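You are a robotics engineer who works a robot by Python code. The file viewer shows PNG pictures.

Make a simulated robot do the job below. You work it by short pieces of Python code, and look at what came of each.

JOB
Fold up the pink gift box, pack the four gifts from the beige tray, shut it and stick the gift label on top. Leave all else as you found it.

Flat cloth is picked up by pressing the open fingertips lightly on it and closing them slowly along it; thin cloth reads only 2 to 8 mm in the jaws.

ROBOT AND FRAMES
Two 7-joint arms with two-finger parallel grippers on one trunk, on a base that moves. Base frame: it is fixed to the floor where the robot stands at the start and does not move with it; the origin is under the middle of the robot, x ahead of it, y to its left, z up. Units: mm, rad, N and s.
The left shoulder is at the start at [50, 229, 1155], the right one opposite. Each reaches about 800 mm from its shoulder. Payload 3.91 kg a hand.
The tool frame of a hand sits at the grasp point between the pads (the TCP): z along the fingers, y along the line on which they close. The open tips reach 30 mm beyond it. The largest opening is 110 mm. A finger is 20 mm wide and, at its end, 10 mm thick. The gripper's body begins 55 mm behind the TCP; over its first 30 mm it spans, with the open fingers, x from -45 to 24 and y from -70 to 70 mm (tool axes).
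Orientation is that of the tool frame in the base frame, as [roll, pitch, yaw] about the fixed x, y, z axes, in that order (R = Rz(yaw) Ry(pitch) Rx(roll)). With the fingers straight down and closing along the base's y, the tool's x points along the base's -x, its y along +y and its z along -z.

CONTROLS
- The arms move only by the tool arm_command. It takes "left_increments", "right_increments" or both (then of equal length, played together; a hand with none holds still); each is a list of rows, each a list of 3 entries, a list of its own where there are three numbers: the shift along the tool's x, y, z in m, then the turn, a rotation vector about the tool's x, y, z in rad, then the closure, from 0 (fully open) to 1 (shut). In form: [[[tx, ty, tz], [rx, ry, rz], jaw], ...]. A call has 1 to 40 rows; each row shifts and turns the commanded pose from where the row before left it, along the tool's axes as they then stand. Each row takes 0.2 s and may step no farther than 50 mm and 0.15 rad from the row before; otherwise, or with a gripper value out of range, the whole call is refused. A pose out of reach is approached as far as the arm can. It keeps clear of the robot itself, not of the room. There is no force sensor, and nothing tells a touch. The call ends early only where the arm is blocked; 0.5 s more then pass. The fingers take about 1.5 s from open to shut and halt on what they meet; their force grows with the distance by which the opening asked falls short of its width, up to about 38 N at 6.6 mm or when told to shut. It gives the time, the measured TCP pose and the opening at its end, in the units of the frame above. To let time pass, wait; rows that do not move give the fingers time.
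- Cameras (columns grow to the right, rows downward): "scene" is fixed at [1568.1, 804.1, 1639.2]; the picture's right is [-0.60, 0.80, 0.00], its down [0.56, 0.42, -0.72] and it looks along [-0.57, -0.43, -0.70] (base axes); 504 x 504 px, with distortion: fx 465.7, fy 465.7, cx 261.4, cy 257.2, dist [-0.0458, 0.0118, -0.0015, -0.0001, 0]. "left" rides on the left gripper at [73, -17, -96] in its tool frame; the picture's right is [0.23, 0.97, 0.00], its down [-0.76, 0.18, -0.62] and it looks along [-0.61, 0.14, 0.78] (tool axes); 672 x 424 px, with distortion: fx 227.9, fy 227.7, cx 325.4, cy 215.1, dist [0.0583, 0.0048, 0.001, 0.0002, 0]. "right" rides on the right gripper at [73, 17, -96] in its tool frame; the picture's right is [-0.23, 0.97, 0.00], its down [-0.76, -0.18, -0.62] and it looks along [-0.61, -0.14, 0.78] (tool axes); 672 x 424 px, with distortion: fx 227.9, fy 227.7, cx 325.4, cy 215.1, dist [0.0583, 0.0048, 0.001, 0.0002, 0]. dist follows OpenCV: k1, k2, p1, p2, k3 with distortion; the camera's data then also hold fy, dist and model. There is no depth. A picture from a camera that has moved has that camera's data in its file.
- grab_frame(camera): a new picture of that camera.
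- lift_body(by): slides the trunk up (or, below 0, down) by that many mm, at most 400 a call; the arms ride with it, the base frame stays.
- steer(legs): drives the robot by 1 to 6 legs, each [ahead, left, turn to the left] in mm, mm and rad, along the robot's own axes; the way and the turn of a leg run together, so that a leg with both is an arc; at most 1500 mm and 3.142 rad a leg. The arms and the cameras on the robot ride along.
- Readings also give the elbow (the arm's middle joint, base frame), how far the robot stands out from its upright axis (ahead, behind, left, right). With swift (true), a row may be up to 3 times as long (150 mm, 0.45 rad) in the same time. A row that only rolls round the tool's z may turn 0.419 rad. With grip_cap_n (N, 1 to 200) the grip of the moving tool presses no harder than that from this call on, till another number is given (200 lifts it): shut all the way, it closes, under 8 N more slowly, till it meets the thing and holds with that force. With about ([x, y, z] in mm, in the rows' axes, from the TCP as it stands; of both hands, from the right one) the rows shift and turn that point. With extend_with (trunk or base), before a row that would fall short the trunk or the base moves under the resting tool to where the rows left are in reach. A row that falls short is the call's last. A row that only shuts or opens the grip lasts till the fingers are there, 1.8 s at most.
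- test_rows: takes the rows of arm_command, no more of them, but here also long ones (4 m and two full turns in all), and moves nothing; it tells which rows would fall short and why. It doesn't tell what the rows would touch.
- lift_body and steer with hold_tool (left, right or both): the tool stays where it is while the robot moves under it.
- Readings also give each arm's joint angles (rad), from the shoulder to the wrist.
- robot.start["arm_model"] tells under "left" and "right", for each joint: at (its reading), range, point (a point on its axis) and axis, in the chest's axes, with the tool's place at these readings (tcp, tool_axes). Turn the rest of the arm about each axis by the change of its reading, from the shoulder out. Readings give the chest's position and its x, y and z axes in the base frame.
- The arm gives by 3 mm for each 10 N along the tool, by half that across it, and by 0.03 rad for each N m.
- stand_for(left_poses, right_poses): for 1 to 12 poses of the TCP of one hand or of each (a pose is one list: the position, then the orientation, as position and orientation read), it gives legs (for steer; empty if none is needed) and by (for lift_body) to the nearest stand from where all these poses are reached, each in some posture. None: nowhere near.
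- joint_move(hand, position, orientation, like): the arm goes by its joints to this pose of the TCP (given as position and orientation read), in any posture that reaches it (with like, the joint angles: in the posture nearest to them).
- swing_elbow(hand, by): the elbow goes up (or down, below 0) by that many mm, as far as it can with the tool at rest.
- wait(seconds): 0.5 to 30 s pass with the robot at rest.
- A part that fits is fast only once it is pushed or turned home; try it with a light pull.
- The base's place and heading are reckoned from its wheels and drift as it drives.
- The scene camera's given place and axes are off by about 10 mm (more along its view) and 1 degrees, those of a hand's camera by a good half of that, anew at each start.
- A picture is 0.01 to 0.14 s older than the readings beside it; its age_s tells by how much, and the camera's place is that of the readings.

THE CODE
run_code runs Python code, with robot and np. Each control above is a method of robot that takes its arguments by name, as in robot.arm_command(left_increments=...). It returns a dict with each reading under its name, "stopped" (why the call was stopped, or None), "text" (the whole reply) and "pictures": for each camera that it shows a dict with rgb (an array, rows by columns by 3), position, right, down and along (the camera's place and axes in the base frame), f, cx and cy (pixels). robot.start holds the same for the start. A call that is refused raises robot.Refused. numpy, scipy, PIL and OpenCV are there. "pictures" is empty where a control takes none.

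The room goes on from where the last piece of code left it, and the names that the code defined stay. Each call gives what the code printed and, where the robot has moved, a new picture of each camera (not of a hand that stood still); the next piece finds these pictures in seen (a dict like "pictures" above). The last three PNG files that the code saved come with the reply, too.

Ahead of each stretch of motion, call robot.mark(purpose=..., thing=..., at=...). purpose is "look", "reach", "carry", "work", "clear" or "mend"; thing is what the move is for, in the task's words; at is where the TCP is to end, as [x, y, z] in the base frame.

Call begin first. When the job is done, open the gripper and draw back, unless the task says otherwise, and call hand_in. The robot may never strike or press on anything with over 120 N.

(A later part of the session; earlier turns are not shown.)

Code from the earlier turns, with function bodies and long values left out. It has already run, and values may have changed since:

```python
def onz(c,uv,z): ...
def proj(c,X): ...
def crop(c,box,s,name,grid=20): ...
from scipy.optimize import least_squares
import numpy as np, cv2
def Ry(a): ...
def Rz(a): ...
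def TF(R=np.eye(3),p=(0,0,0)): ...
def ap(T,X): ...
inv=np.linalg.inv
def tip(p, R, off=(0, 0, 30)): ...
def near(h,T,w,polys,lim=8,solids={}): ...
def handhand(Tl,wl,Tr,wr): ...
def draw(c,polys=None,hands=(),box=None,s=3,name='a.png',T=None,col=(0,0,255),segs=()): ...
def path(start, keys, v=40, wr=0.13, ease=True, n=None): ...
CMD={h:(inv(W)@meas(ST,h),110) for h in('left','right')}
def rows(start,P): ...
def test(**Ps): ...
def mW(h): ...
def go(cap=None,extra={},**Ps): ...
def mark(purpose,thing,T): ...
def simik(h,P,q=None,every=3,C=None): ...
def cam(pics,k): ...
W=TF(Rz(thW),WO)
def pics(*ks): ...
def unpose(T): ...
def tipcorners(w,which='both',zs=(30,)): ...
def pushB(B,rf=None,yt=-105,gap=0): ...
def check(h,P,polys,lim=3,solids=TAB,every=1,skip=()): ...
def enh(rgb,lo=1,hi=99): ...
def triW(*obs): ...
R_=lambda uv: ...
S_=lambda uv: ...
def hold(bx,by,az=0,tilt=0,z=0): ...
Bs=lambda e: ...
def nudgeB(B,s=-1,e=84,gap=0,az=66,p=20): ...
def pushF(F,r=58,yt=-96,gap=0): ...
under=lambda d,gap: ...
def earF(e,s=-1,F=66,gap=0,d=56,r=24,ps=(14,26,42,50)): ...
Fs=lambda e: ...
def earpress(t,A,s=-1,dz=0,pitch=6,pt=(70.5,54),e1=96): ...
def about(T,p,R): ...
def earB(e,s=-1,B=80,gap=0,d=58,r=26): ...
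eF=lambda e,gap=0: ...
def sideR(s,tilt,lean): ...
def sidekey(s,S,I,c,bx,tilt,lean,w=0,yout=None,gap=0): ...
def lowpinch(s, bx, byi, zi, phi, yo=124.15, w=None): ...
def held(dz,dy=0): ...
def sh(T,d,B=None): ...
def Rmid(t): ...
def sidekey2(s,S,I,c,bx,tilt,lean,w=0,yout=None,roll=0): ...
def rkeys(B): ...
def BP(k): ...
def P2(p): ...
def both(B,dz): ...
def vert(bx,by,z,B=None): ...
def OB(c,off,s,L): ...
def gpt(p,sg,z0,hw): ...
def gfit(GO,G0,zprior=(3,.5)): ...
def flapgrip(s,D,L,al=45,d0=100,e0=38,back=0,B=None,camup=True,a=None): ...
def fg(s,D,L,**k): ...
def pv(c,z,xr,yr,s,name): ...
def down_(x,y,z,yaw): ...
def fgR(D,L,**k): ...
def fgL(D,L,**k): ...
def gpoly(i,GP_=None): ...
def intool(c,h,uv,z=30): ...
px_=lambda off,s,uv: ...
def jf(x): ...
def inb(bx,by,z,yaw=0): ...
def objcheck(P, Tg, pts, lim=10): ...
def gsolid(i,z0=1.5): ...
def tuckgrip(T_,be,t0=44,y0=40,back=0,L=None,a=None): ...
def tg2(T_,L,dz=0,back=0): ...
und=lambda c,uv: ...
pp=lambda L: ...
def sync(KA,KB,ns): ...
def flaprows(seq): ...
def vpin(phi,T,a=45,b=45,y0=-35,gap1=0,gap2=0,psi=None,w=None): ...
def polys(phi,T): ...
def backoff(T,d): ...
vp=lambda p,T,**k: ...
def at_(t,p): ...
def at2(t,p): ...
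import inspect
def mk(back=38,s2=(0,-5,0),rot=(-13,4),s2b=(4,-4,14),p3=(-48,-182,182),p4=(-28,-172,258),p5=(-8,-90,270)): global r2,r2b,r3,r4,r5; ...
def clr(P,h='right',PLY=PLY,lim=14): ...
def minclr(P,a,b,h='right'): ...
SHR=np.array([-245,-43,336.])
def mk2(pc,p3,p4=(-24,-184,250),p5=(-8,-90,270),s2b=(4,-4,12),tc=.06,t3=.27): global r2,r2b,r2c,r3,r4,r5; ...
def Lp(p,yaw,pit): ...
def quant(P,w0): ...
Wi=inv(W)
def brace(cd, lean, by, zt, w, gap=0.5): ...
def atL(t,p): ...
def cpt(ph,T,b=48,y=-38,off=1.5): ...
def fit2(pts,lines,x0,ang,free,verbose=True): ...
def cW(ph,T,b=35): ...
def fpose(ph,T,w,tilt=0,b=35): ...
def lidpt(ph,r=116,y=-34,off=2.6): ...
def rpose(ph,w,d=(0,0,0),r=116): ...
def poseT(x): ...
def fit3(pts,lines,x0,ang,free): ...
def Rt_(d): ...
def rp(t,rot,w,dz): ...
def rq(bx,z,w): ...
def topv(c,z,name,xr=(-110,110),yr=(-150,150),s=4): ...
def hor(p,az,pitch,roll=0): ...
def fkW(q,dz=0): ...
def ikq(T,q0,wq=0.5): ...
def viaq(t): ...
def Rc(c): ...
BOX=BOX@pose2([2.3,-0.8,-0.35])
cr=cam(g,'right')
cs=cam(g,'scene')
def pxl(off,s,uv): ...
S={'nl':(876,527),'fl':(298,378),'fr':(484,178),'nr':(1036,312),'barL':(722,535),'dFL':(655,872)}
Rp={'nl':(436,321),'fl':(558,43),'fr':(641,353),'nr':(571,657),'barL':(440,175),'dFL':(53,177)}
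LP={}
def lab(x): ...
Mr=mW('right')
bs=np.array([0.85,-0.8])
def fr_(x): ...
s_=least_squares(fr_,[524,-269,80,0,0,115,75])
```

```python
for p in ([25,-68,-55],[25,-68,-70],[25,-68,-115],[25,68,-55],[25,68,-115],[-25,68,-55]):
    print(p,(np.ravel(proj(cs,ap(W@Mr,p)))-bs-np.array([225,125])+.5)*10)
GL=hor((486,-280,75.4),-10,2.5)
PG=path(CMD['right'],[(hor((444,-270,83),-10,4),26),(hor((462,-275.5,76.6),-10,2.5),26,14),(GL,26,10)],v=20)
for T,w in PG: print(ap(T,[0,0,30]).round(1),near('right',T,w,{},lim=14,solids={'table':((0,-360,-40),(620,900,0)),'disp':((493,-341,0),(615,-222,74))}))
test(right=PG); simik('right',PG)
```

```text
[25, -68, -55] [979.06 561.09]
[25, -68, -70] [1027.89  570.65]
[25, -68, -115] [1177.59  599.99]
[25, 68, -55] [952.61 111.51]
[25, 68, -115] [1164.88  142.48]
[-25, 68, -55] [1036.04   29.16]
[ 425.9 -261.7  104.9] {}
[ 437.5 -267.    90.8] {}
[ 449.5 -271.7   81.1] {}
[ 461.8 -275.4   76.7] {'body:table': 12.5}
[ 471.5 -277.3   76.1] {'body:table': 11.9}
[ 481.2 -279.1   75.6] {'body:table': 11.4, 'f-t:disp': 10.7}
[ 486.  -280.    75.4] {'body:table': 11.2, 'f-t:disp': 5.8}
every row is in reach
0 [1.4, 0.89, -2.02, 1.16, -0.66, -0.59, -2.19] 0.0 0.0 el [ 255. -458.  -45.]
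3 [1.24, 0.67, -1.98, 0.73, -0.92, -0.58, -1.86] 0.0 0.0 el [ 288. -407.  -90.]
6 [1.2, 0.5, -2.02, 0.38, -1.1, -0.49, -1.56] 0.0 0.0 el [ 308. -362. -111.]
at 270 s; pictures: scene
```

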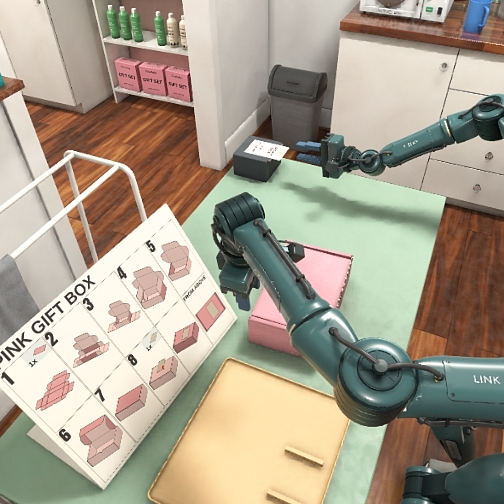

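```python
mark('reach','gift label',GL)
go(right=PG)
g=pics(); cr=cam(g,'right'); cs=cam(g,'scene'); Mr=mW('right')
print('tip',ap(Mr,[0,0,30]))
crop(cr,(220,60,440,280),5,'a.png',grid=10)
crop(cs,(225,125,345,190),10,'b.png',grid=10)
```

```text
left W [299.94 331.82 190.1 ] err [-0.28 -0.1   0.47] rot [ 0.17 -0.39 -0.07] w 40.3 q [1.54, 0.42, -1.37, 1.07, 1.57, -1.62, 0.72]
right W [ 455.6  -273.98   76.  ] err [-0.89  0.82 -0.71] rot [-0.07 -0.07  0.08] w 26.2 q [1.2, 0.5, -2.04, 0.38, -1.09, -0.48, -1.55]
t 272.4 chest [-294.83  186.76  337.1 ]
tip [ 485.12 -279.14   74.73]
at 272 s; pictures: scene, right, a.png, b.png
```

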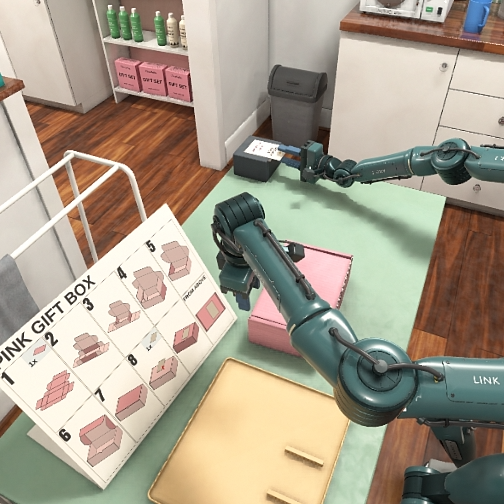

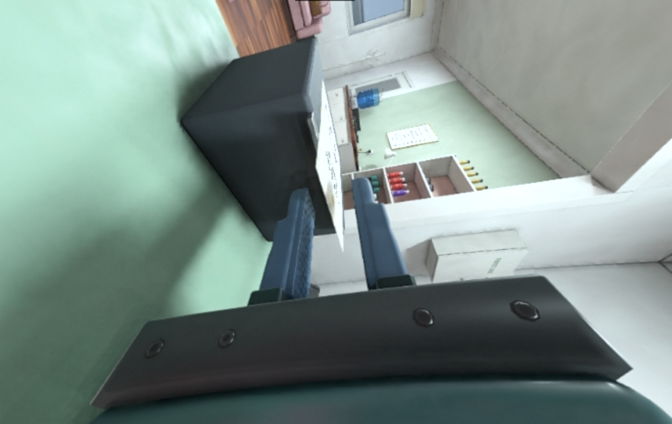

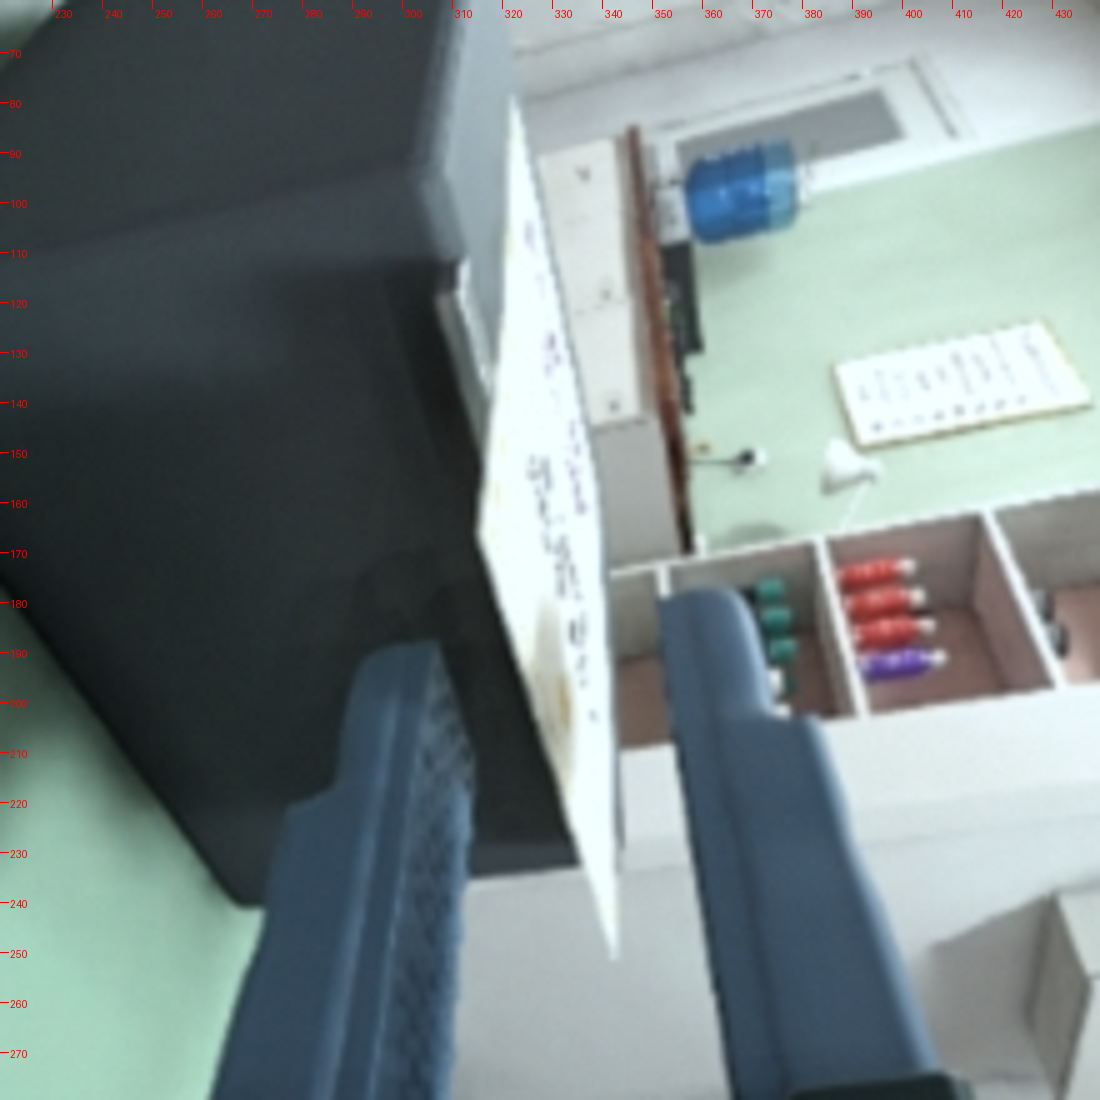

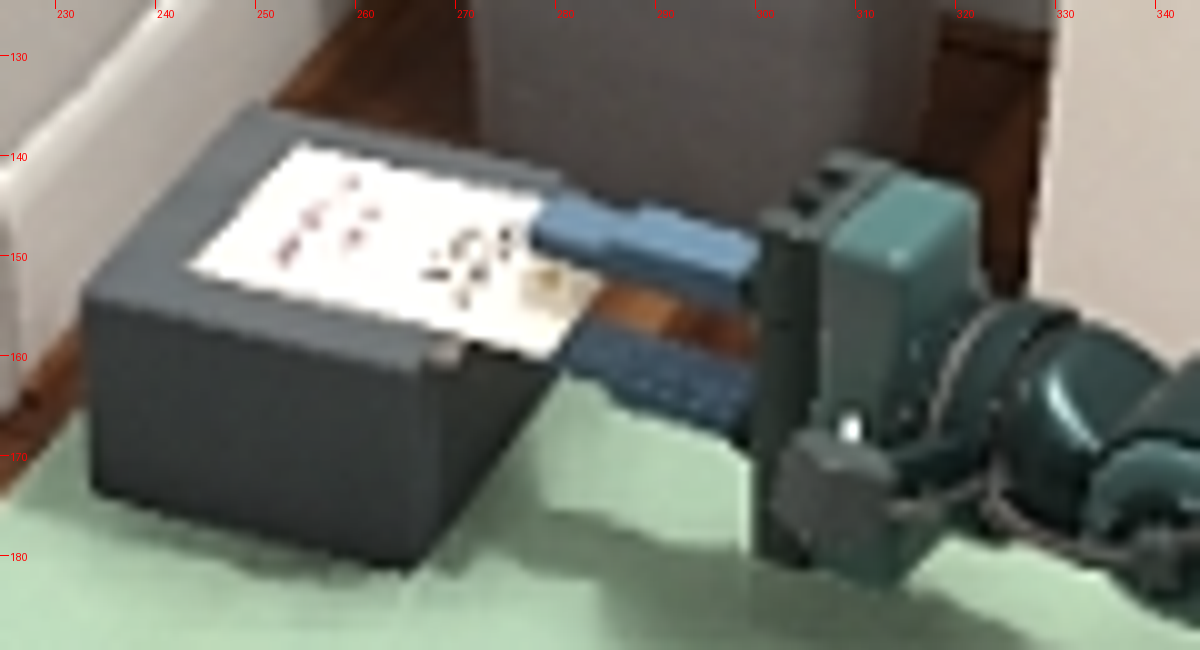

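```python
cr1=cam(seen if False else g,'right')
Rp2={'nl':(476,535),'nr':(617,963),'fl':(513,88),'fr':(600,490)}
def fr2(x):
    C=lab(x); r=[]
    for k in C:
        r+=list(np.ravel(proj(cr,ap(W,C[k])))-pxl((220,60),5,Rp2[k]))
        r+=list(0.6*(np.ravel(proj(cs,ap(W,C[k])))-pxl((225,128),16,S[k])-bs))
    return np.r_[r,(x[5]-115)*.7,(x[6]-75)*.7,x[4]*1.0]
s2=least_squares(fr2,s_.x); print(s2.x,s2.fun.round(1))
C=lab(s2.x); print({k:np.ravel(ap(inv(Mr),v)).round(1).tolist() for k,v in C.items()})
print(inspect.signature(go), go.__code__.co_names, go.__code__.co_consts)
```

```text
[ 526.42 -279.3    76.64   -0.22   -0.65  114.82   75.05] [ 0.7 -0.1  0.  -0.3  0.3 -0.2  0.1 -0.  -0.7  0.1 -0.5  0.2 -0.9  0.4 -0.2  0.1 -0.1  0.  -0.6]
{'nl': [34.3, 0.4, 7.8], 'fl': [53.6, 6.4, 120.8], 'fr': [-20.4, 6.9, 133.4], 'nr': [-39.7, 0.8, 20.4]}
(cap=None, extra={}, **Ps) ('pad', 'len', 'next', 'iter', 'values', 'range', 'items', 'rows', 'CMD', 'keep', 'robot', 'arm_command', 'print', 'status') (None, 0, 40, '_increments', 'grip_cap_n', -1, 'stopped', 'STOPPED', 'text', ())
at 272 s; pictures: none, as the robot has not moved
```

```python
G1=sh(GL,(0,0,1.6))
mark('reach','gift label',G1)
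go(right=[(G1,12),(G1,0),(G1,0)])
gP1=pics(); Mp1=mW('right')
G2=hor((481,-279.5,84),-10,5); G3=hor((474,-278.5,92),-10,6)
mark('work','gift label',G3)
go(right=path(CMD['right'],[(G2,0),(G3,0)],v=5))
g=pics(); cr=cam(g,'right'); cs=cam(g,'scene'); Mr=mW('right')
crop(cam(gP1,'right'),(220,60,440,280),4,'c.png',grid=10)
crop(cr,(220,60,440,280),4,'a.png',grid=10)
crop(cs,(225,125,345,190),10,'b.png',grid=10)
```

```text
left W [299.85 331.84 190.2 ] err [-0.38 -0.08  0.57] rot [ 0.17 -0.39 -0.07] w 40.3 q [1.54, 0.42, -1.37, 1.07, 1.57, -1.62, 0.72]
right W [ 456.3  -274.46   78.3 ] err [-0.18  0.33 -0.01] rot [-0.18 -0.05  0.08] w 0.1 q [1.21, 0.51, -2.03, 0.39, -1.09, -0.49, -1.57]
t 273.3 chest [-294.93  186.78  337.1 ]
left W [299.75 331.87 190.2 ] err [-0.47 -0.05  0.57] rot [ 0.17 -0.39 -0.07] w 40.3 q [1.54, 0.42, -1.37, 1.07, 1.57, -1.62, 0.72]
right W [ 445.14 -273.39   95.4 ] err [ 0.52 -0.07  0.26] rot [ 0.08  0.13 -0.09] w 0.0 q [1.31, 0.67, -1.99, 0.72, -0.84, -0.46, -1.93]
t 274.8 chest [-294.95  186.69  337.1 ]
at 275 s; pictures: scene, right, c.png, a.png, b.png
```

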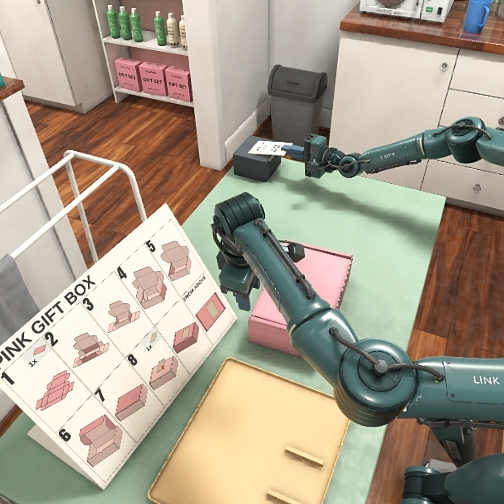

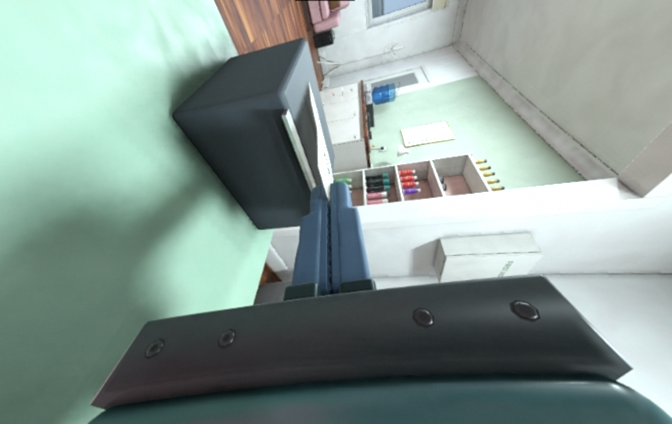

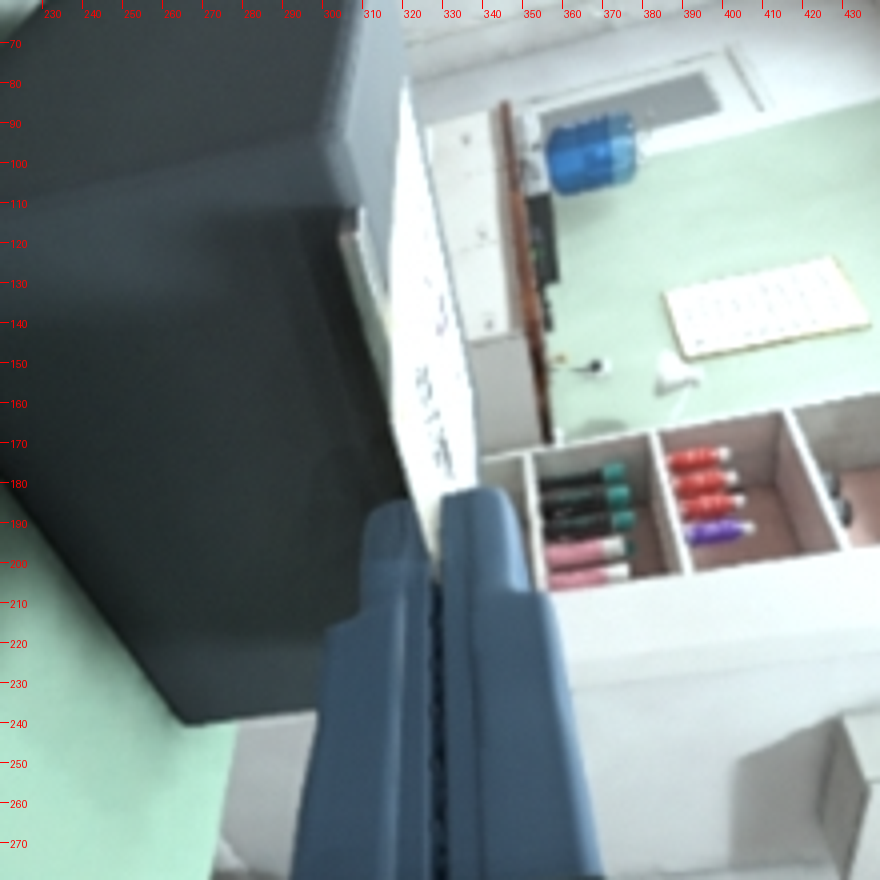

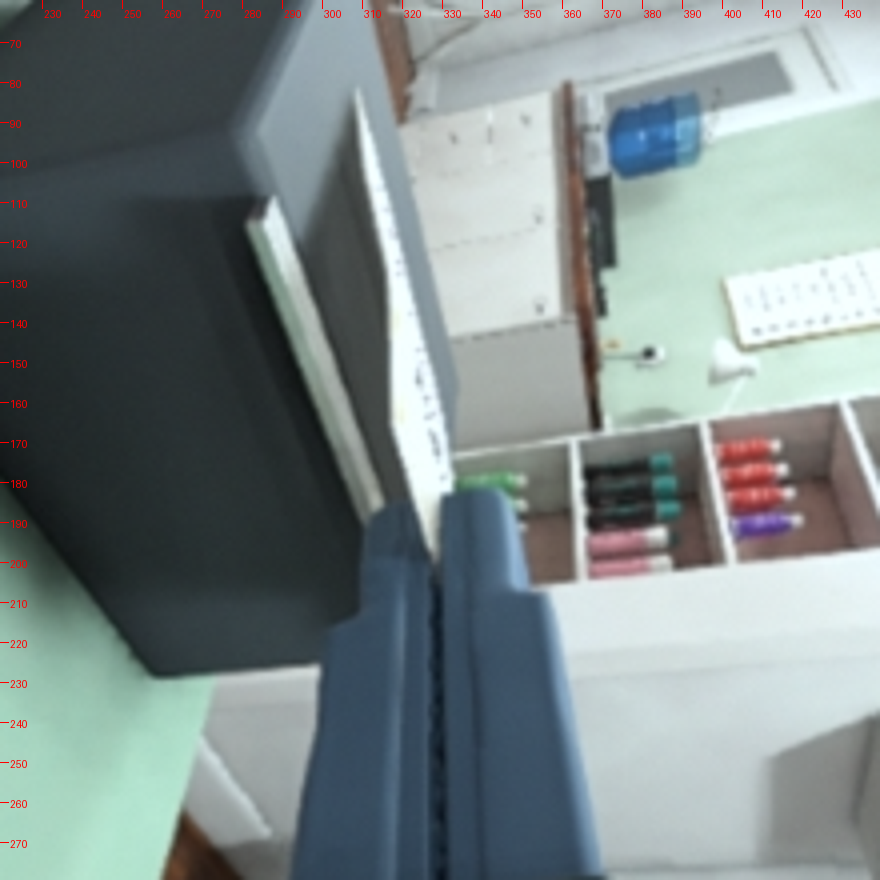

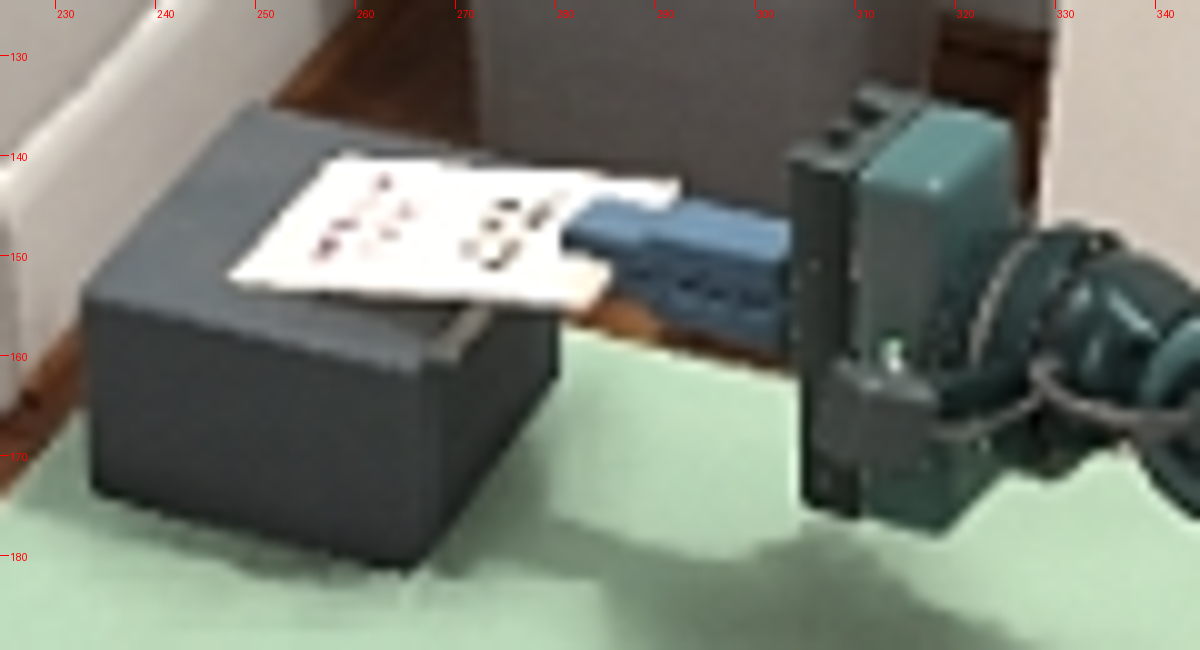

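```python
yb=unpose(BOX)[2]; NE=np.array([-2.7,0,14.1]); LA=9.7
def place(bx,by,z,pitch,dyaw=0):
    # near-edge centre of the label at (bx,by,z); label axis along the box, pitched about the label's own cross axis
    R=Rz(yb+dyaw)@Ry(pitch)@Rz(-LA)@np.array([[0,0,1.],[1,0,0],[0,1,0]])
    return tip(np.ravel(ap(BOX,[bx,by,z])),R,tuple(NE))
H1=place(-57,-20.7,122,9)
PCa=path(CMD['right'],[(hor((452,-268,116),-10,6),0,22),(hor((385,-170,134),-8,7),0),(hor((285,0,138),-6,8),0),(hor((215,128,130),-6,9),0,34),(H1,0,16)],v=44)
def lpress(bx,z,w=34,by=-20.7): return (BOX@tip(np.array([bx,by,z]),Rz(180)@np.array([[1,0,0],[0,-1,0],[0,0,-1.]])),w)
LHv=lpress(44,140)
PLa=path(CMD['left'],[LHv],n=10)
PLa=[CMD['left']]*(len(PCa)-len(PLa))+PLa
print(len(PCa)); simik('right',PCa,every=2); simik('left',PLa[-10:],every=5)
print([handhand(a[0],a[1],b[0],b[1]) for a,b in zip(PLa,PCa)])
test(left=PLa,right=PCa)
Lw=place(-57.5,-20.7,96,10)
test(right=PCa+[(place(-57,-20.7,110,9),0),(Lw,0),(sh(backoff(Lw,32),(0,0,3)),8)])
print(np.linalg.norm(ap(backoff(Lw,32),[0,0,-190])-SHR))
```

```text
17
0 [1.33, 0.72, -1.99, 0.82, -0.78, -0.49, -2.01] 0.0 0.0 el [ 287. -419.  -66.]
2 [1.44, 0.86, -2.03, 1.22, -0.53, -0.64, -2.33] 0.0 0.0 el [ 262. -453.  -36.]
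4 [1.51, 0.92, -2.06, 1.58, -0.37, -0.87, -2.53] 0.0 0.0 el [ 250. -466.  -21.]
6 [1.51, 0.88, -2.07, 1.82, -0.3, -1.11, -2.63] 0.0 0.0 el [ 261. -456.  -22.]
8 [1.5, 0.75, -2.08, 1.98, -0.24, -1.37, -2.68] 0.0 0.0 el [ 288. -428.  -26.]
10 [1.49, 0.57, -2.09, 2.04, -0.17, -1.59, -2.68] 0.0 0.0 el [ 318. -383.  -31.]
12 [1.45, 0.38, -2.07, 2.04, -0.1, -1.77, -2.68] 0.0 0.0 el [ 341. -329.  -44.]
14 [1.42, 0.24, -2.06, 2.0, -0.06, -1.87, -2.68] 0.0 0.0 el [ 351. -285.  -54.]
16 [1.41, 0.16, -2.07, 1.96, -0.03, -1.91, -2.67] 0.0 0.0 el [ 354. -260.  -58.]
0 [1.54, 0.4, -1.37, 1.06, 1.57, -1.62, 0.73] 0.0 0.0 el [344. 331.  -4.]
5 [1.56, 0.16, -1.43, 0.94, 1.52, -1.63, 0.86] 0.0 0.0 el [359. 257.  -0.]
9 [1.57, -0.07, -1.46, 0.74, 1.49, -1.64, 0.88] 0.0 0.0 el [358. 189.   3.]
[437.8, 427.4, 393.9, 359.5, 326.8, 294.5, 262.6, 222.3, 178.2, 145.9, 110.6, 90.7, 82.9, 71.7, 70.5, 72.6, 73.0]
every row is in reach
every row is in reach
366.0228299527867
at 275 s; pictures: scene
```

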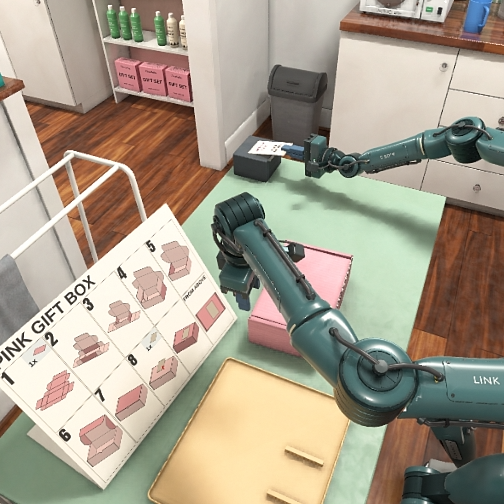

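```python
LHv=lpress(44,140,w=40)
PLa=path(CMD['left'],[LHv],n=10); PLa=[CMD['left']]*(len(PCa)-len(PLa))+PLa
mark('carry','gift label',H1)
go(left=PLa,right=PCa)
g=pics(); cr=cam(g,'right'); cs=cam(g,'scene'); cl=cam(g,'left'); Mr=mW('right')
topv(cl,79.5,'a.png')
crop(cl,(120,0,520,260),3,'b.png',grid=20)
crop(cr,(220,40,440,280),4,'c.png',grid=10)
```

```text
left W [285.57 172.8  170.7 ] err [0.58 1.36 0.7 ] rot [ 0.23 -0.33 -0.18] w 40.3 q [1.56, -0.06, -1.43, 0.75, 1.45, -1.66, 0.88]
right W [172.47 169.49 124.6 ] err [1.84 0.7  0.5 ] rot [ 0.31  0.05 -0.12] w 0.0 q [1.3, 0.2, -1.96, 1.95, -0.15, -1.9, -2.79]
t 278.7 chest [-294.81  186.86  337.6 ]
at 279 s; pictures: scene, right, left, a.png, b.png, c.png
```

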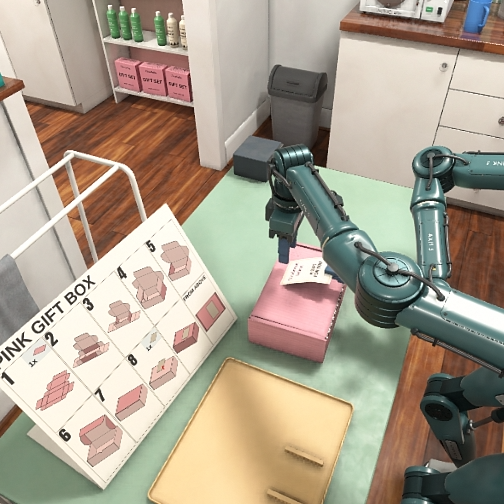

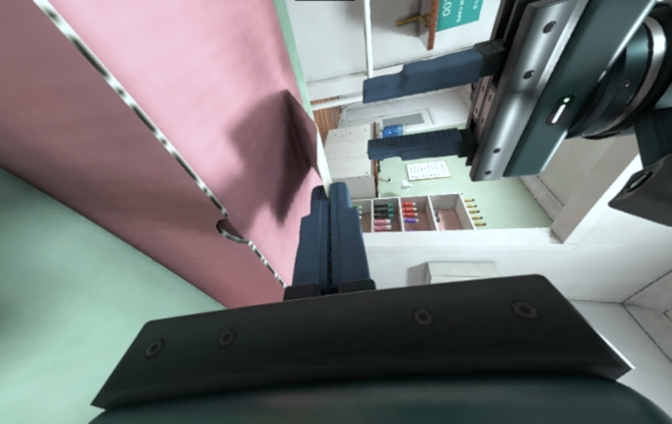

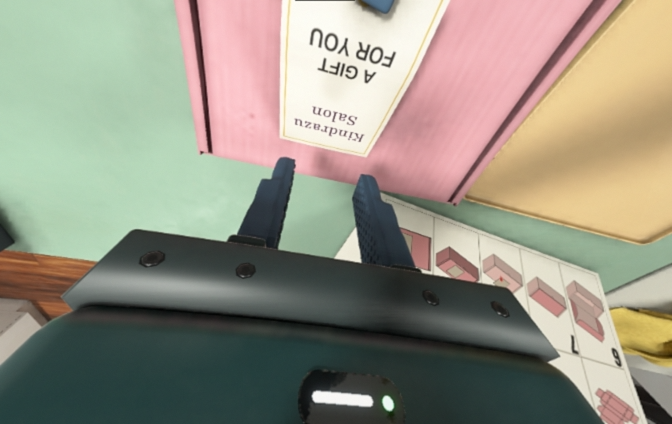

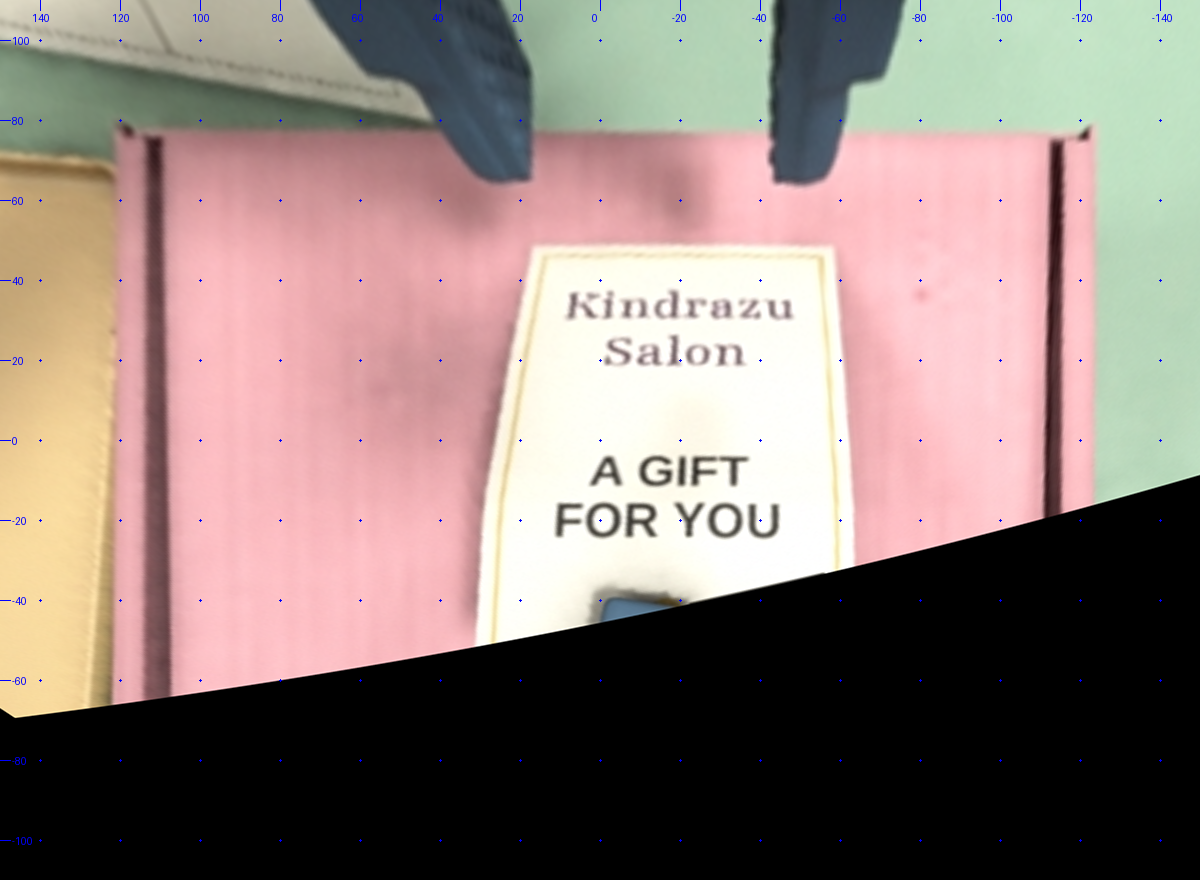

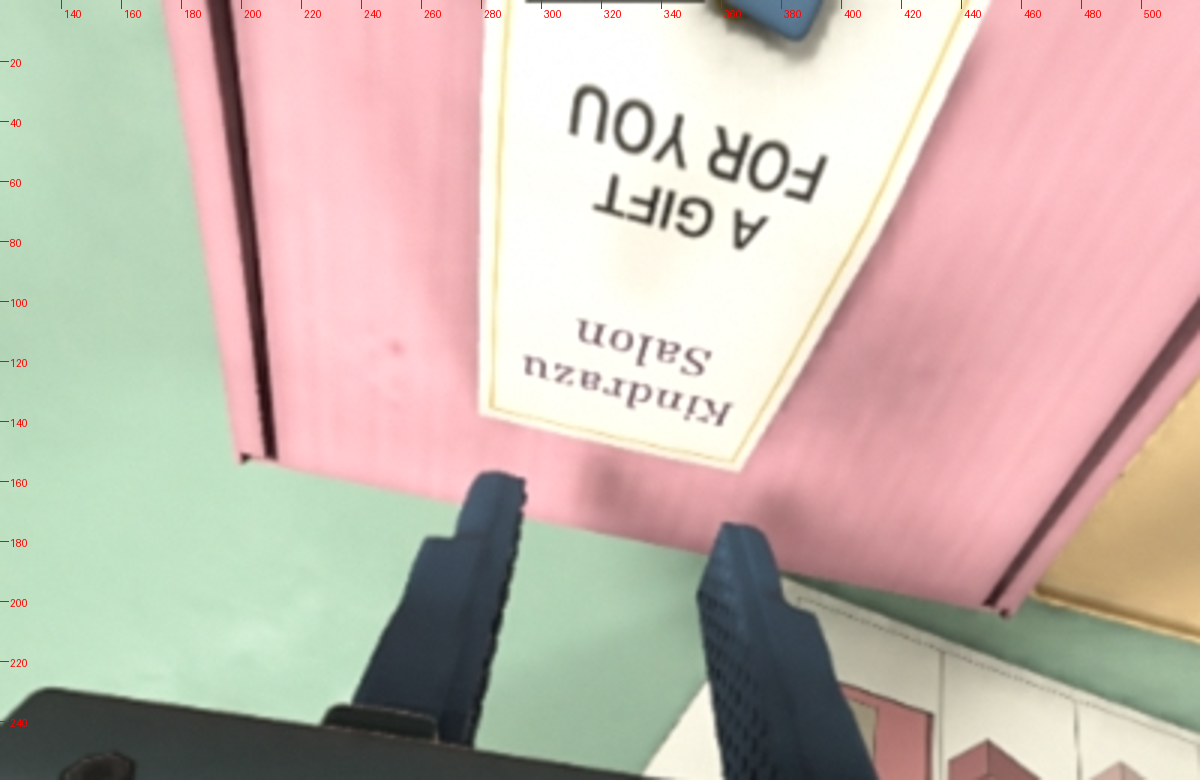

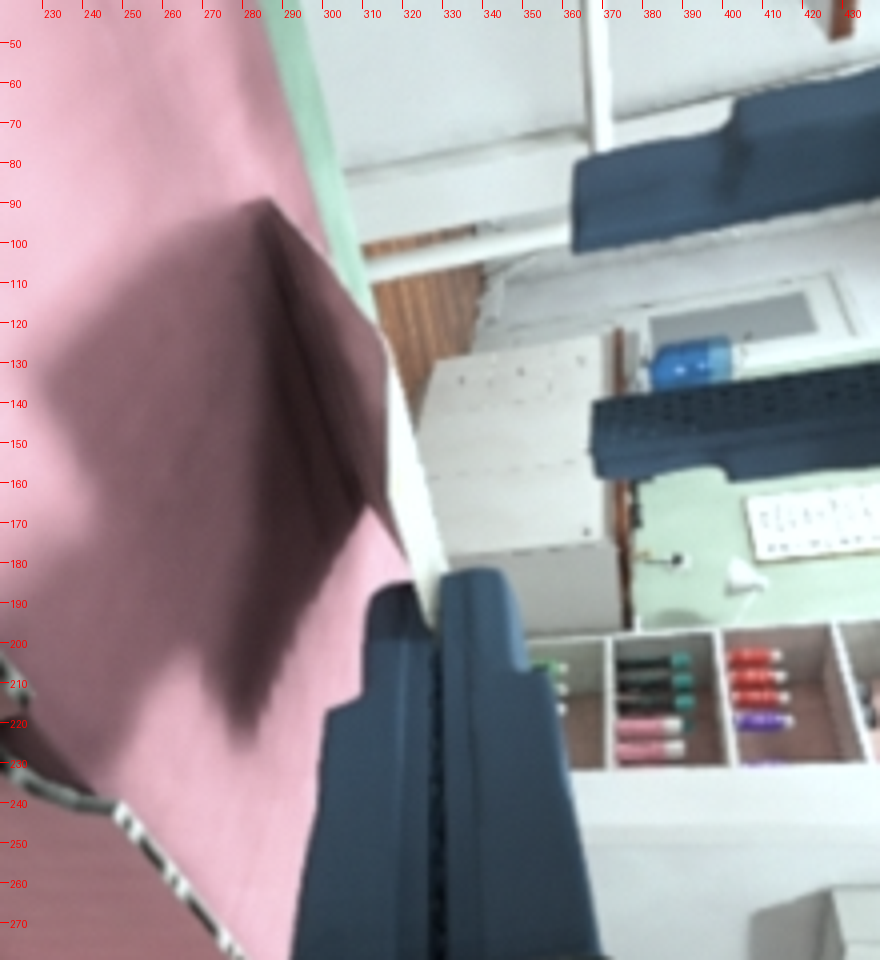

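```python
PLd=[(place(bx,-21.3,z,9),0) for bx,z in [(-53,123.2),(-49.5,121.5),(-52.4,115.5),(-54.6,109.5),(-56.3,103.5),(-57,99),(-57.4,96.5),(-57.4,95.5)]]
PLp=path(CMD['left'],[lpress(39,102,w=40,by=-22)],n=len(PLd))
print([handhand(a[0],a[1],b[0],b[1]) for a,b in zip(PLp,PLd)])
print(near('right',PLd[-1][0],0,polys(91.4,88.6),lim=10))
test(left=PLp,right=PLd)
mark('carry','gift label',PLd[-1][0])
go(left=PLp,right=PLd)
g=pics(); cr=cam(g,'right'); cs=cam(g,'scene'); cl=cam(g,'left'); Mr=mW('right')
topv(cl,79.5,'a.png')
crop(cr,(220,40,440,280),4,'c.png',grid=10)
```

```text
[68.7, 64.2, 66.4, 67.8, 68.8, 68.7, 68.3, 67.9]
{'f-r:F': 4.6, 'f-t:L': 6.2, 'f-r:L': 5.7, 'f-r:T': 7.3}
every row is in reach
left W [280.06 169.61 131.1 ] err [-0.03 -0.19 -0.9 ] rot [ 0.23 -0.33 -0.18] w 40.3 q [1.48, -0.05, -1.44, 0.79, 1.41, -1.6, 0.9]
right W [170.05 168.43  96.6 ] err [-0.22  0.27 -1.  ] rot [-0.11 -0.2   0.  ] w 0.0 q [1.26, 0.19, -2.01, 1.9, -0.19, -1.88, -2.76]
t 280.7 chest [-294.83  186.76  337.6 ]
at 281 s; pictures: scene, right, left, a.png, c.png
```

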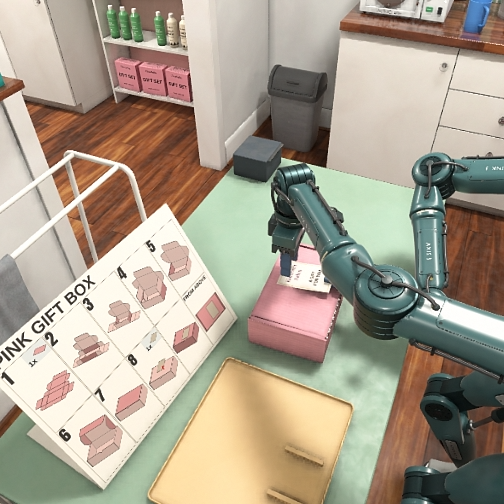

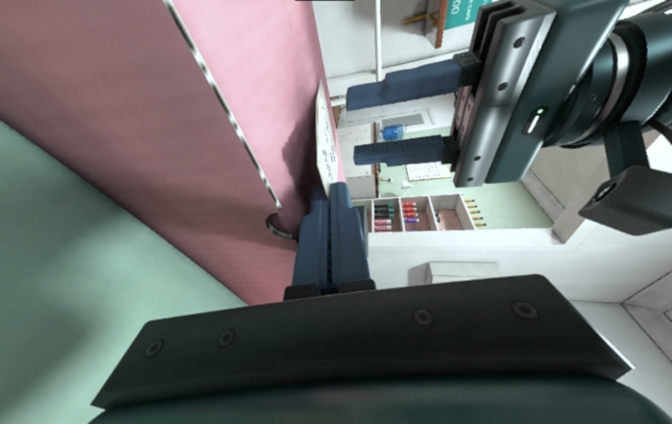

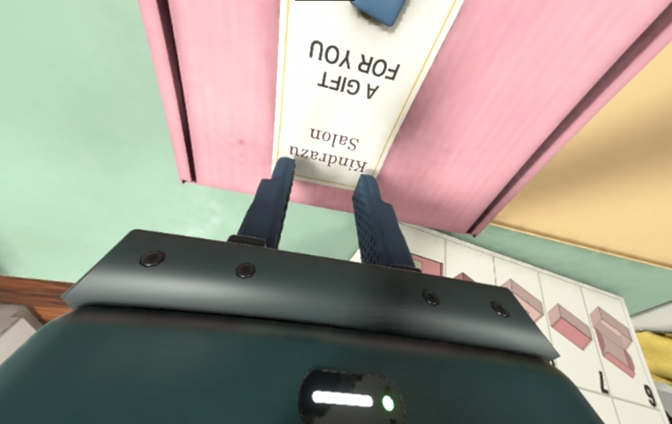

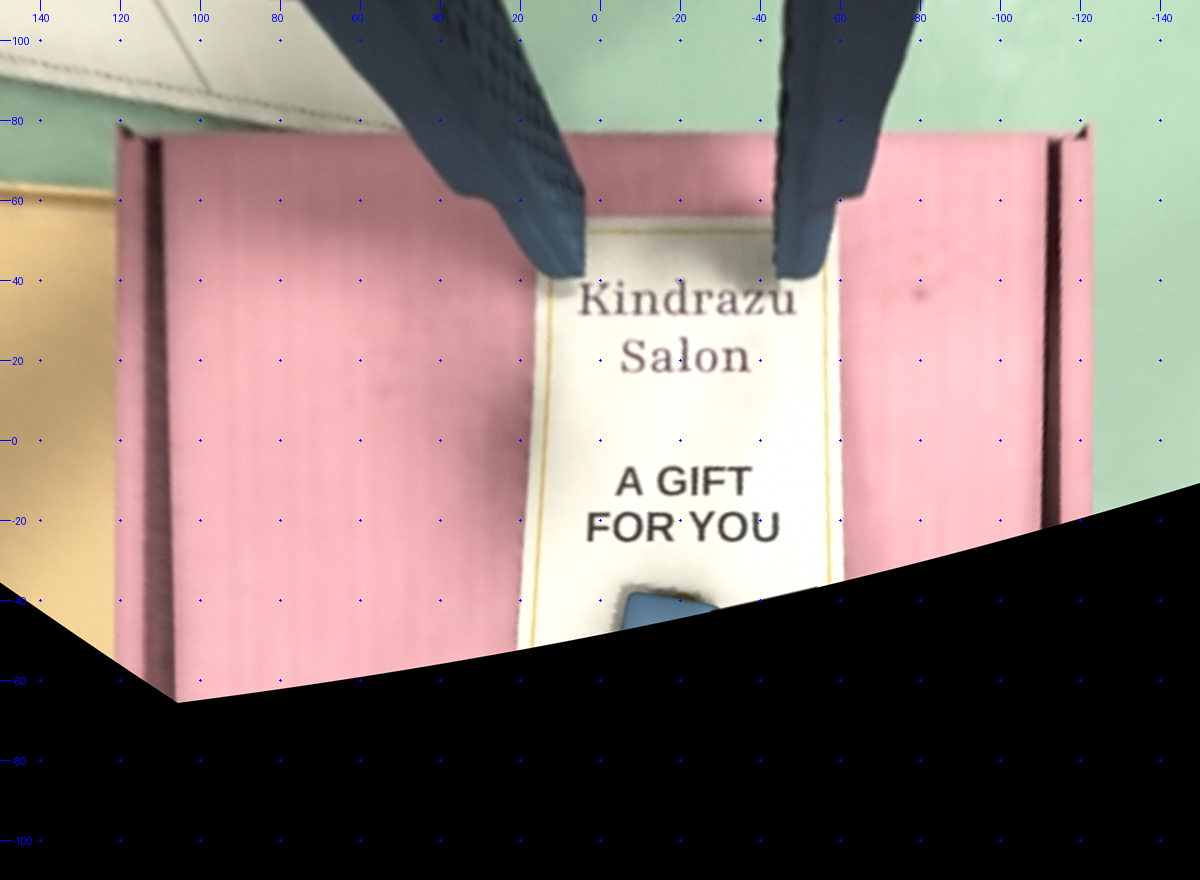

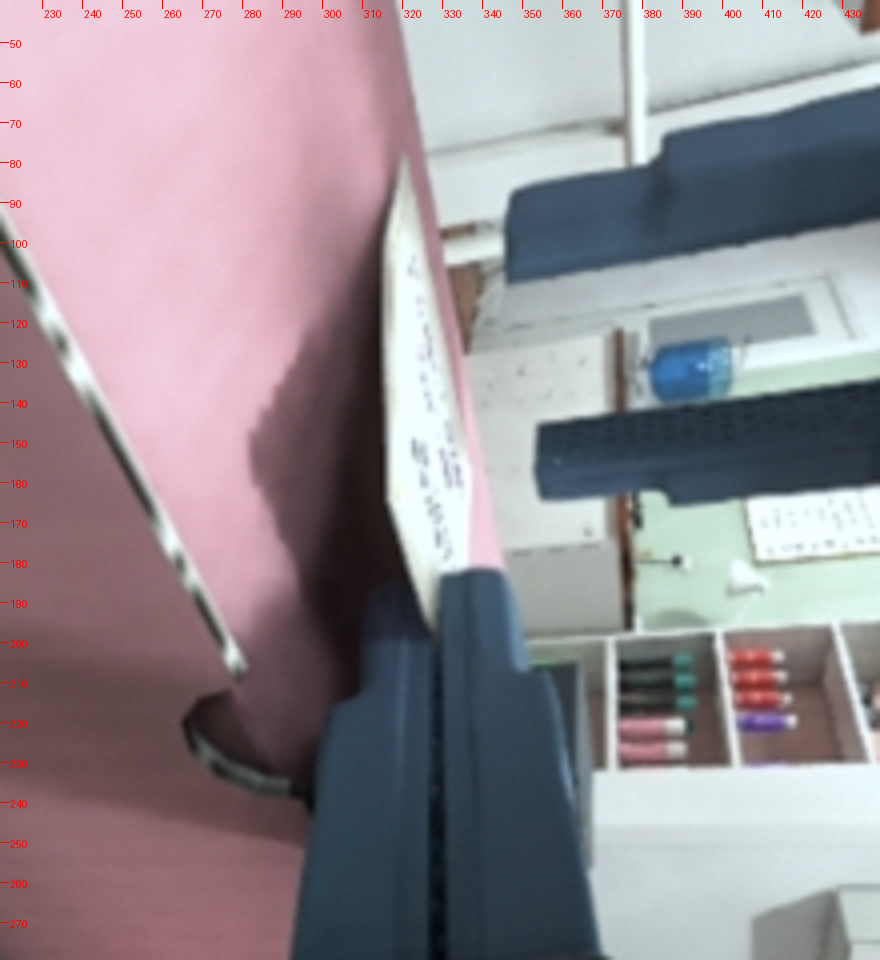

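```python
PLp=[lpress(39,z,w=40,by=-22) for z in (92,85,80.5,78,77.5,77.5)]
Rl=CMD['right'][0]; ex_=BOX[:3,0]
ro=sh(Rl,(0,0,3.5)); rb1=sh(ro,-14*ex_+np.array([0,0,1])); rb2=sh(ro,-40*ex_+np.array([0,0,5]))
RP=TF(Rz(4)@Ry(14)@Rl[:3,:3],(110,45,150))
PRr=[(sh(Rl,(0,0,1.5)),5),(ro,9),(ro,9)]+path((ro,9),[(rb1,9,14),(rb2,13,24),(RP,60)],v=36)
test(right=PRr); simik('right',PRr)
clr(PRr,'right',polys(91.4,88.6),lim=12)
mark('work','gift label',PLp[-1][0])
go(left=PLp)
print(ap(inv(BOX)@mW('left'),[0,0,30]))
g=pics(); topv(cam(g,'left'),79.5,'a.png')
```

```text
every row is in reach
0 [1.29, 0.18, -2.03, 1.9, -0.16, -1.88, -2.72] 0.0 0.0 el [ 344. -268.  -94.]
3 [1.32, 0.17, -2.07, 1.93, -0.12, -1.91, -2.69] 0.0 0.0 el [ 347. -263.  -84.]
6 [1.38, 0.3, -2.09, 2.2, -0.07, -1.98, -2.69] 0.0 0.0 el [ 344. -305.  -65.]
9 [1.64, 0.62, -2.19, 2.49, 0.09, -1.76, -2.67] 0.0 0.0 el [ 312. -396.    8.]
0 [170. 168.  99.] 5 {'f-t:F': 12.0, 'f-r:F': 3.6, 'f-t:L': 5.2, 'f-r:L': 4.8, 'f-r:T': 6.3}
1 [170. 168. 101.] 9 {'f-t:F': 11.7, 'f-r:F': 3.5, 'f-t:L': 5.2, 'f-r:L': 4.9, 'f-r:T': 6.3}
2 [170. 168. 101.] 9 {'f-t:F': 11.7, 'f-r:F': 3.5, 'f-t:L': 5.2, 'f-r:L': 4.9, 'f-r:T': 6.3}
3 [164. 168. 102.] 9 {'f-t:F': 8.1, 'f-r:F': 3.0, 'f-t:L': 6.0, 'f-r:L': 5.4, 'f-t:T': 10.7, 'f-r:T': 5.7}
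4 [146. 167. 104.] 11 {'f-t:F': 6.5, 'f-t:L': 7.6, 'f-t:T': 9.3}
5 [129. 156. 109.] 17 {'f-t:F': 9.4}
6 [123. 124. 121.] 29 {}
7 [118.  93. 133.] 41 {}
8 [113.  61. 144.] 54 {}
9 [110.  45. 150.] 60 {}
left W [280.84 168.6  110.4 ] err [ 0.76 -1.21  2.9 ] rot [ 0.18 -0.45 -0.35] w 40.1 q [1.46, -0.05, -1.48, 0.78, 1.42, -1.56, 0.9]
right W [170.34 168.36  96.8 ] err [ 0.07  0.2  -0.8 ] rot [-0.06 -0.21 -0.05] w 0.0 q [1.25, 0.19, -2.01, 1.9, -0.19, -1.87, -2.75]
t 282.0 chest [-295.29  186.15  339.5 ]
[ 39.91 -23.18  80.4 ]
at 282 s; pictures: scene, left, a.png
```

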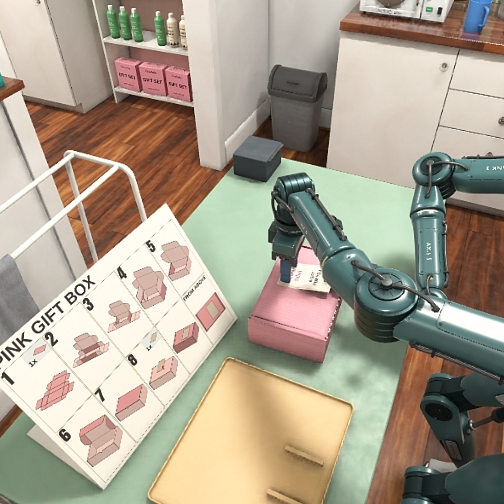

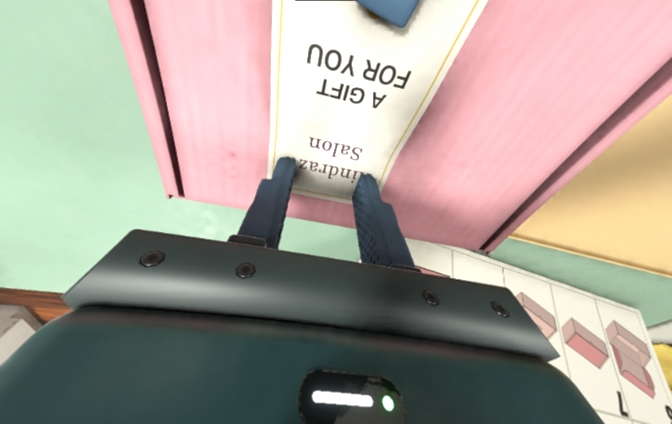

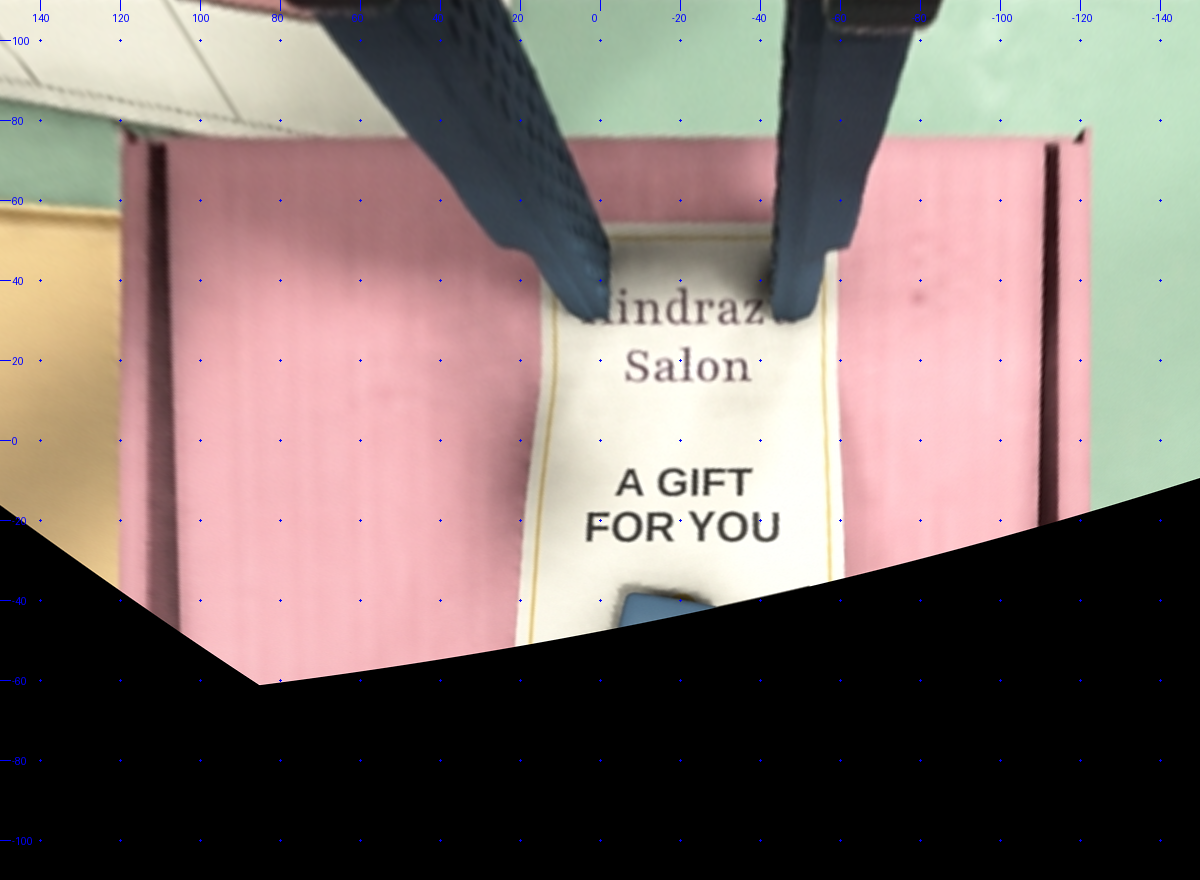

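```python
RP=TF(Rz(3)@Ry(24)@Rl[:3,:3],(150,0,165)); rv=TF(Rz(2)@Ry(9)@Rl[:3,:3],(124,105,130))
PRr=[(sh(Rl,(0,0,1.5)),5),(ro,9),(ro,9)]+path((ro,9),[(rb1,9,14),(rb2,13,24),(rv,45),(RP,100)],v=38)
clr(PRr,'right',polys(91.4,88.6),lim=20)
r_t=robot.test_rows(right_increments=rows('right',PRr)) if False else test(right=PRr)
simik('right',PRr)
```

```text
0 [170. 168.  99.] 5 {'f-t:F': 12.0, 'f-r:F': 3.6, 'f+t:L': 20.0, 'f-t:L': 5.2, 'f-r:L': 4.8, 'f-t:T': 12.3, 'f-r:T': 6.3}
1 [170. 168. 101.] 9 {'f-t:F': 11.7, 'f-r:F': 3.5, 'f-t:L': 5.2, 'f-r:L': 4.9, 'f-t:T': 12.2, 'f-r:T': 6.3}
2 [170. 168. 101.] 9 {'f-t:F': 11.7, 'f-r:F': 3.5, 'f-t:L': 5.2, 'f-r:L': 4.9, 'f-t:T': 12.2, 'f-r:T': 6.3}
3 [163. 168. 102.] 9 {'f-t:F': 8.0, 'f-r:F': 2.9, 'f-t:L': 6.0, 'f-r:L': 5.4, 'f-t:T': 10.7, 'f-r:T': 5.7}
4 [145. 166. 104.] 11 {'f-t:F': 6.4, 'f-r:F': 14.7, 'f-t:L': 7.9, 'f-r:L': 18.1, 'f-t:T': 9.2, 'f-r:T': 18.1}
5 [129. 153. 111.] 20 {'f-t:F': 9.7, 'f-t:L': 14.1, 'f-t:T': 14.1}
6 [125. 119. 124.] 38 {'f-t:F': 19.9}
7 [129.  85. 137.] 55 {}
8 [137.  51. 148.] 73 {}
9 [146.  17. 159.] 91 {}
10 [150.   0. 165.] 100 {}
every row is in reach
0 [1.29, 0.18, -2.03, 1.9, -0.16, -1.88, -2.72] 0.0 0.0 el [ 343. -267.  -95.]
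3 [1.32, 0.16, -2.07, 1.92, -0.12, -1.91, -2.69] 0.0 0.0 el [ 347. -262.  -86.]
6 [1.41, 0.33, -2.08, 2.22, -0.02, -1.95, -2.69] 0.0 0.0 el [ 344. -313.  -58.]
9 [1.83, 0.74, -2.22, 2.42, 0.32, -1.48, -2.74] 0.0 0.0 el [ 286. -425.   50.]
10 [1.94, 0.79, -2.28, 2.42, 0.38, -1.37, -2.77] 0.0 0.0 el [ 269. -438.   70.]
at 282 s; pictures: scene
```

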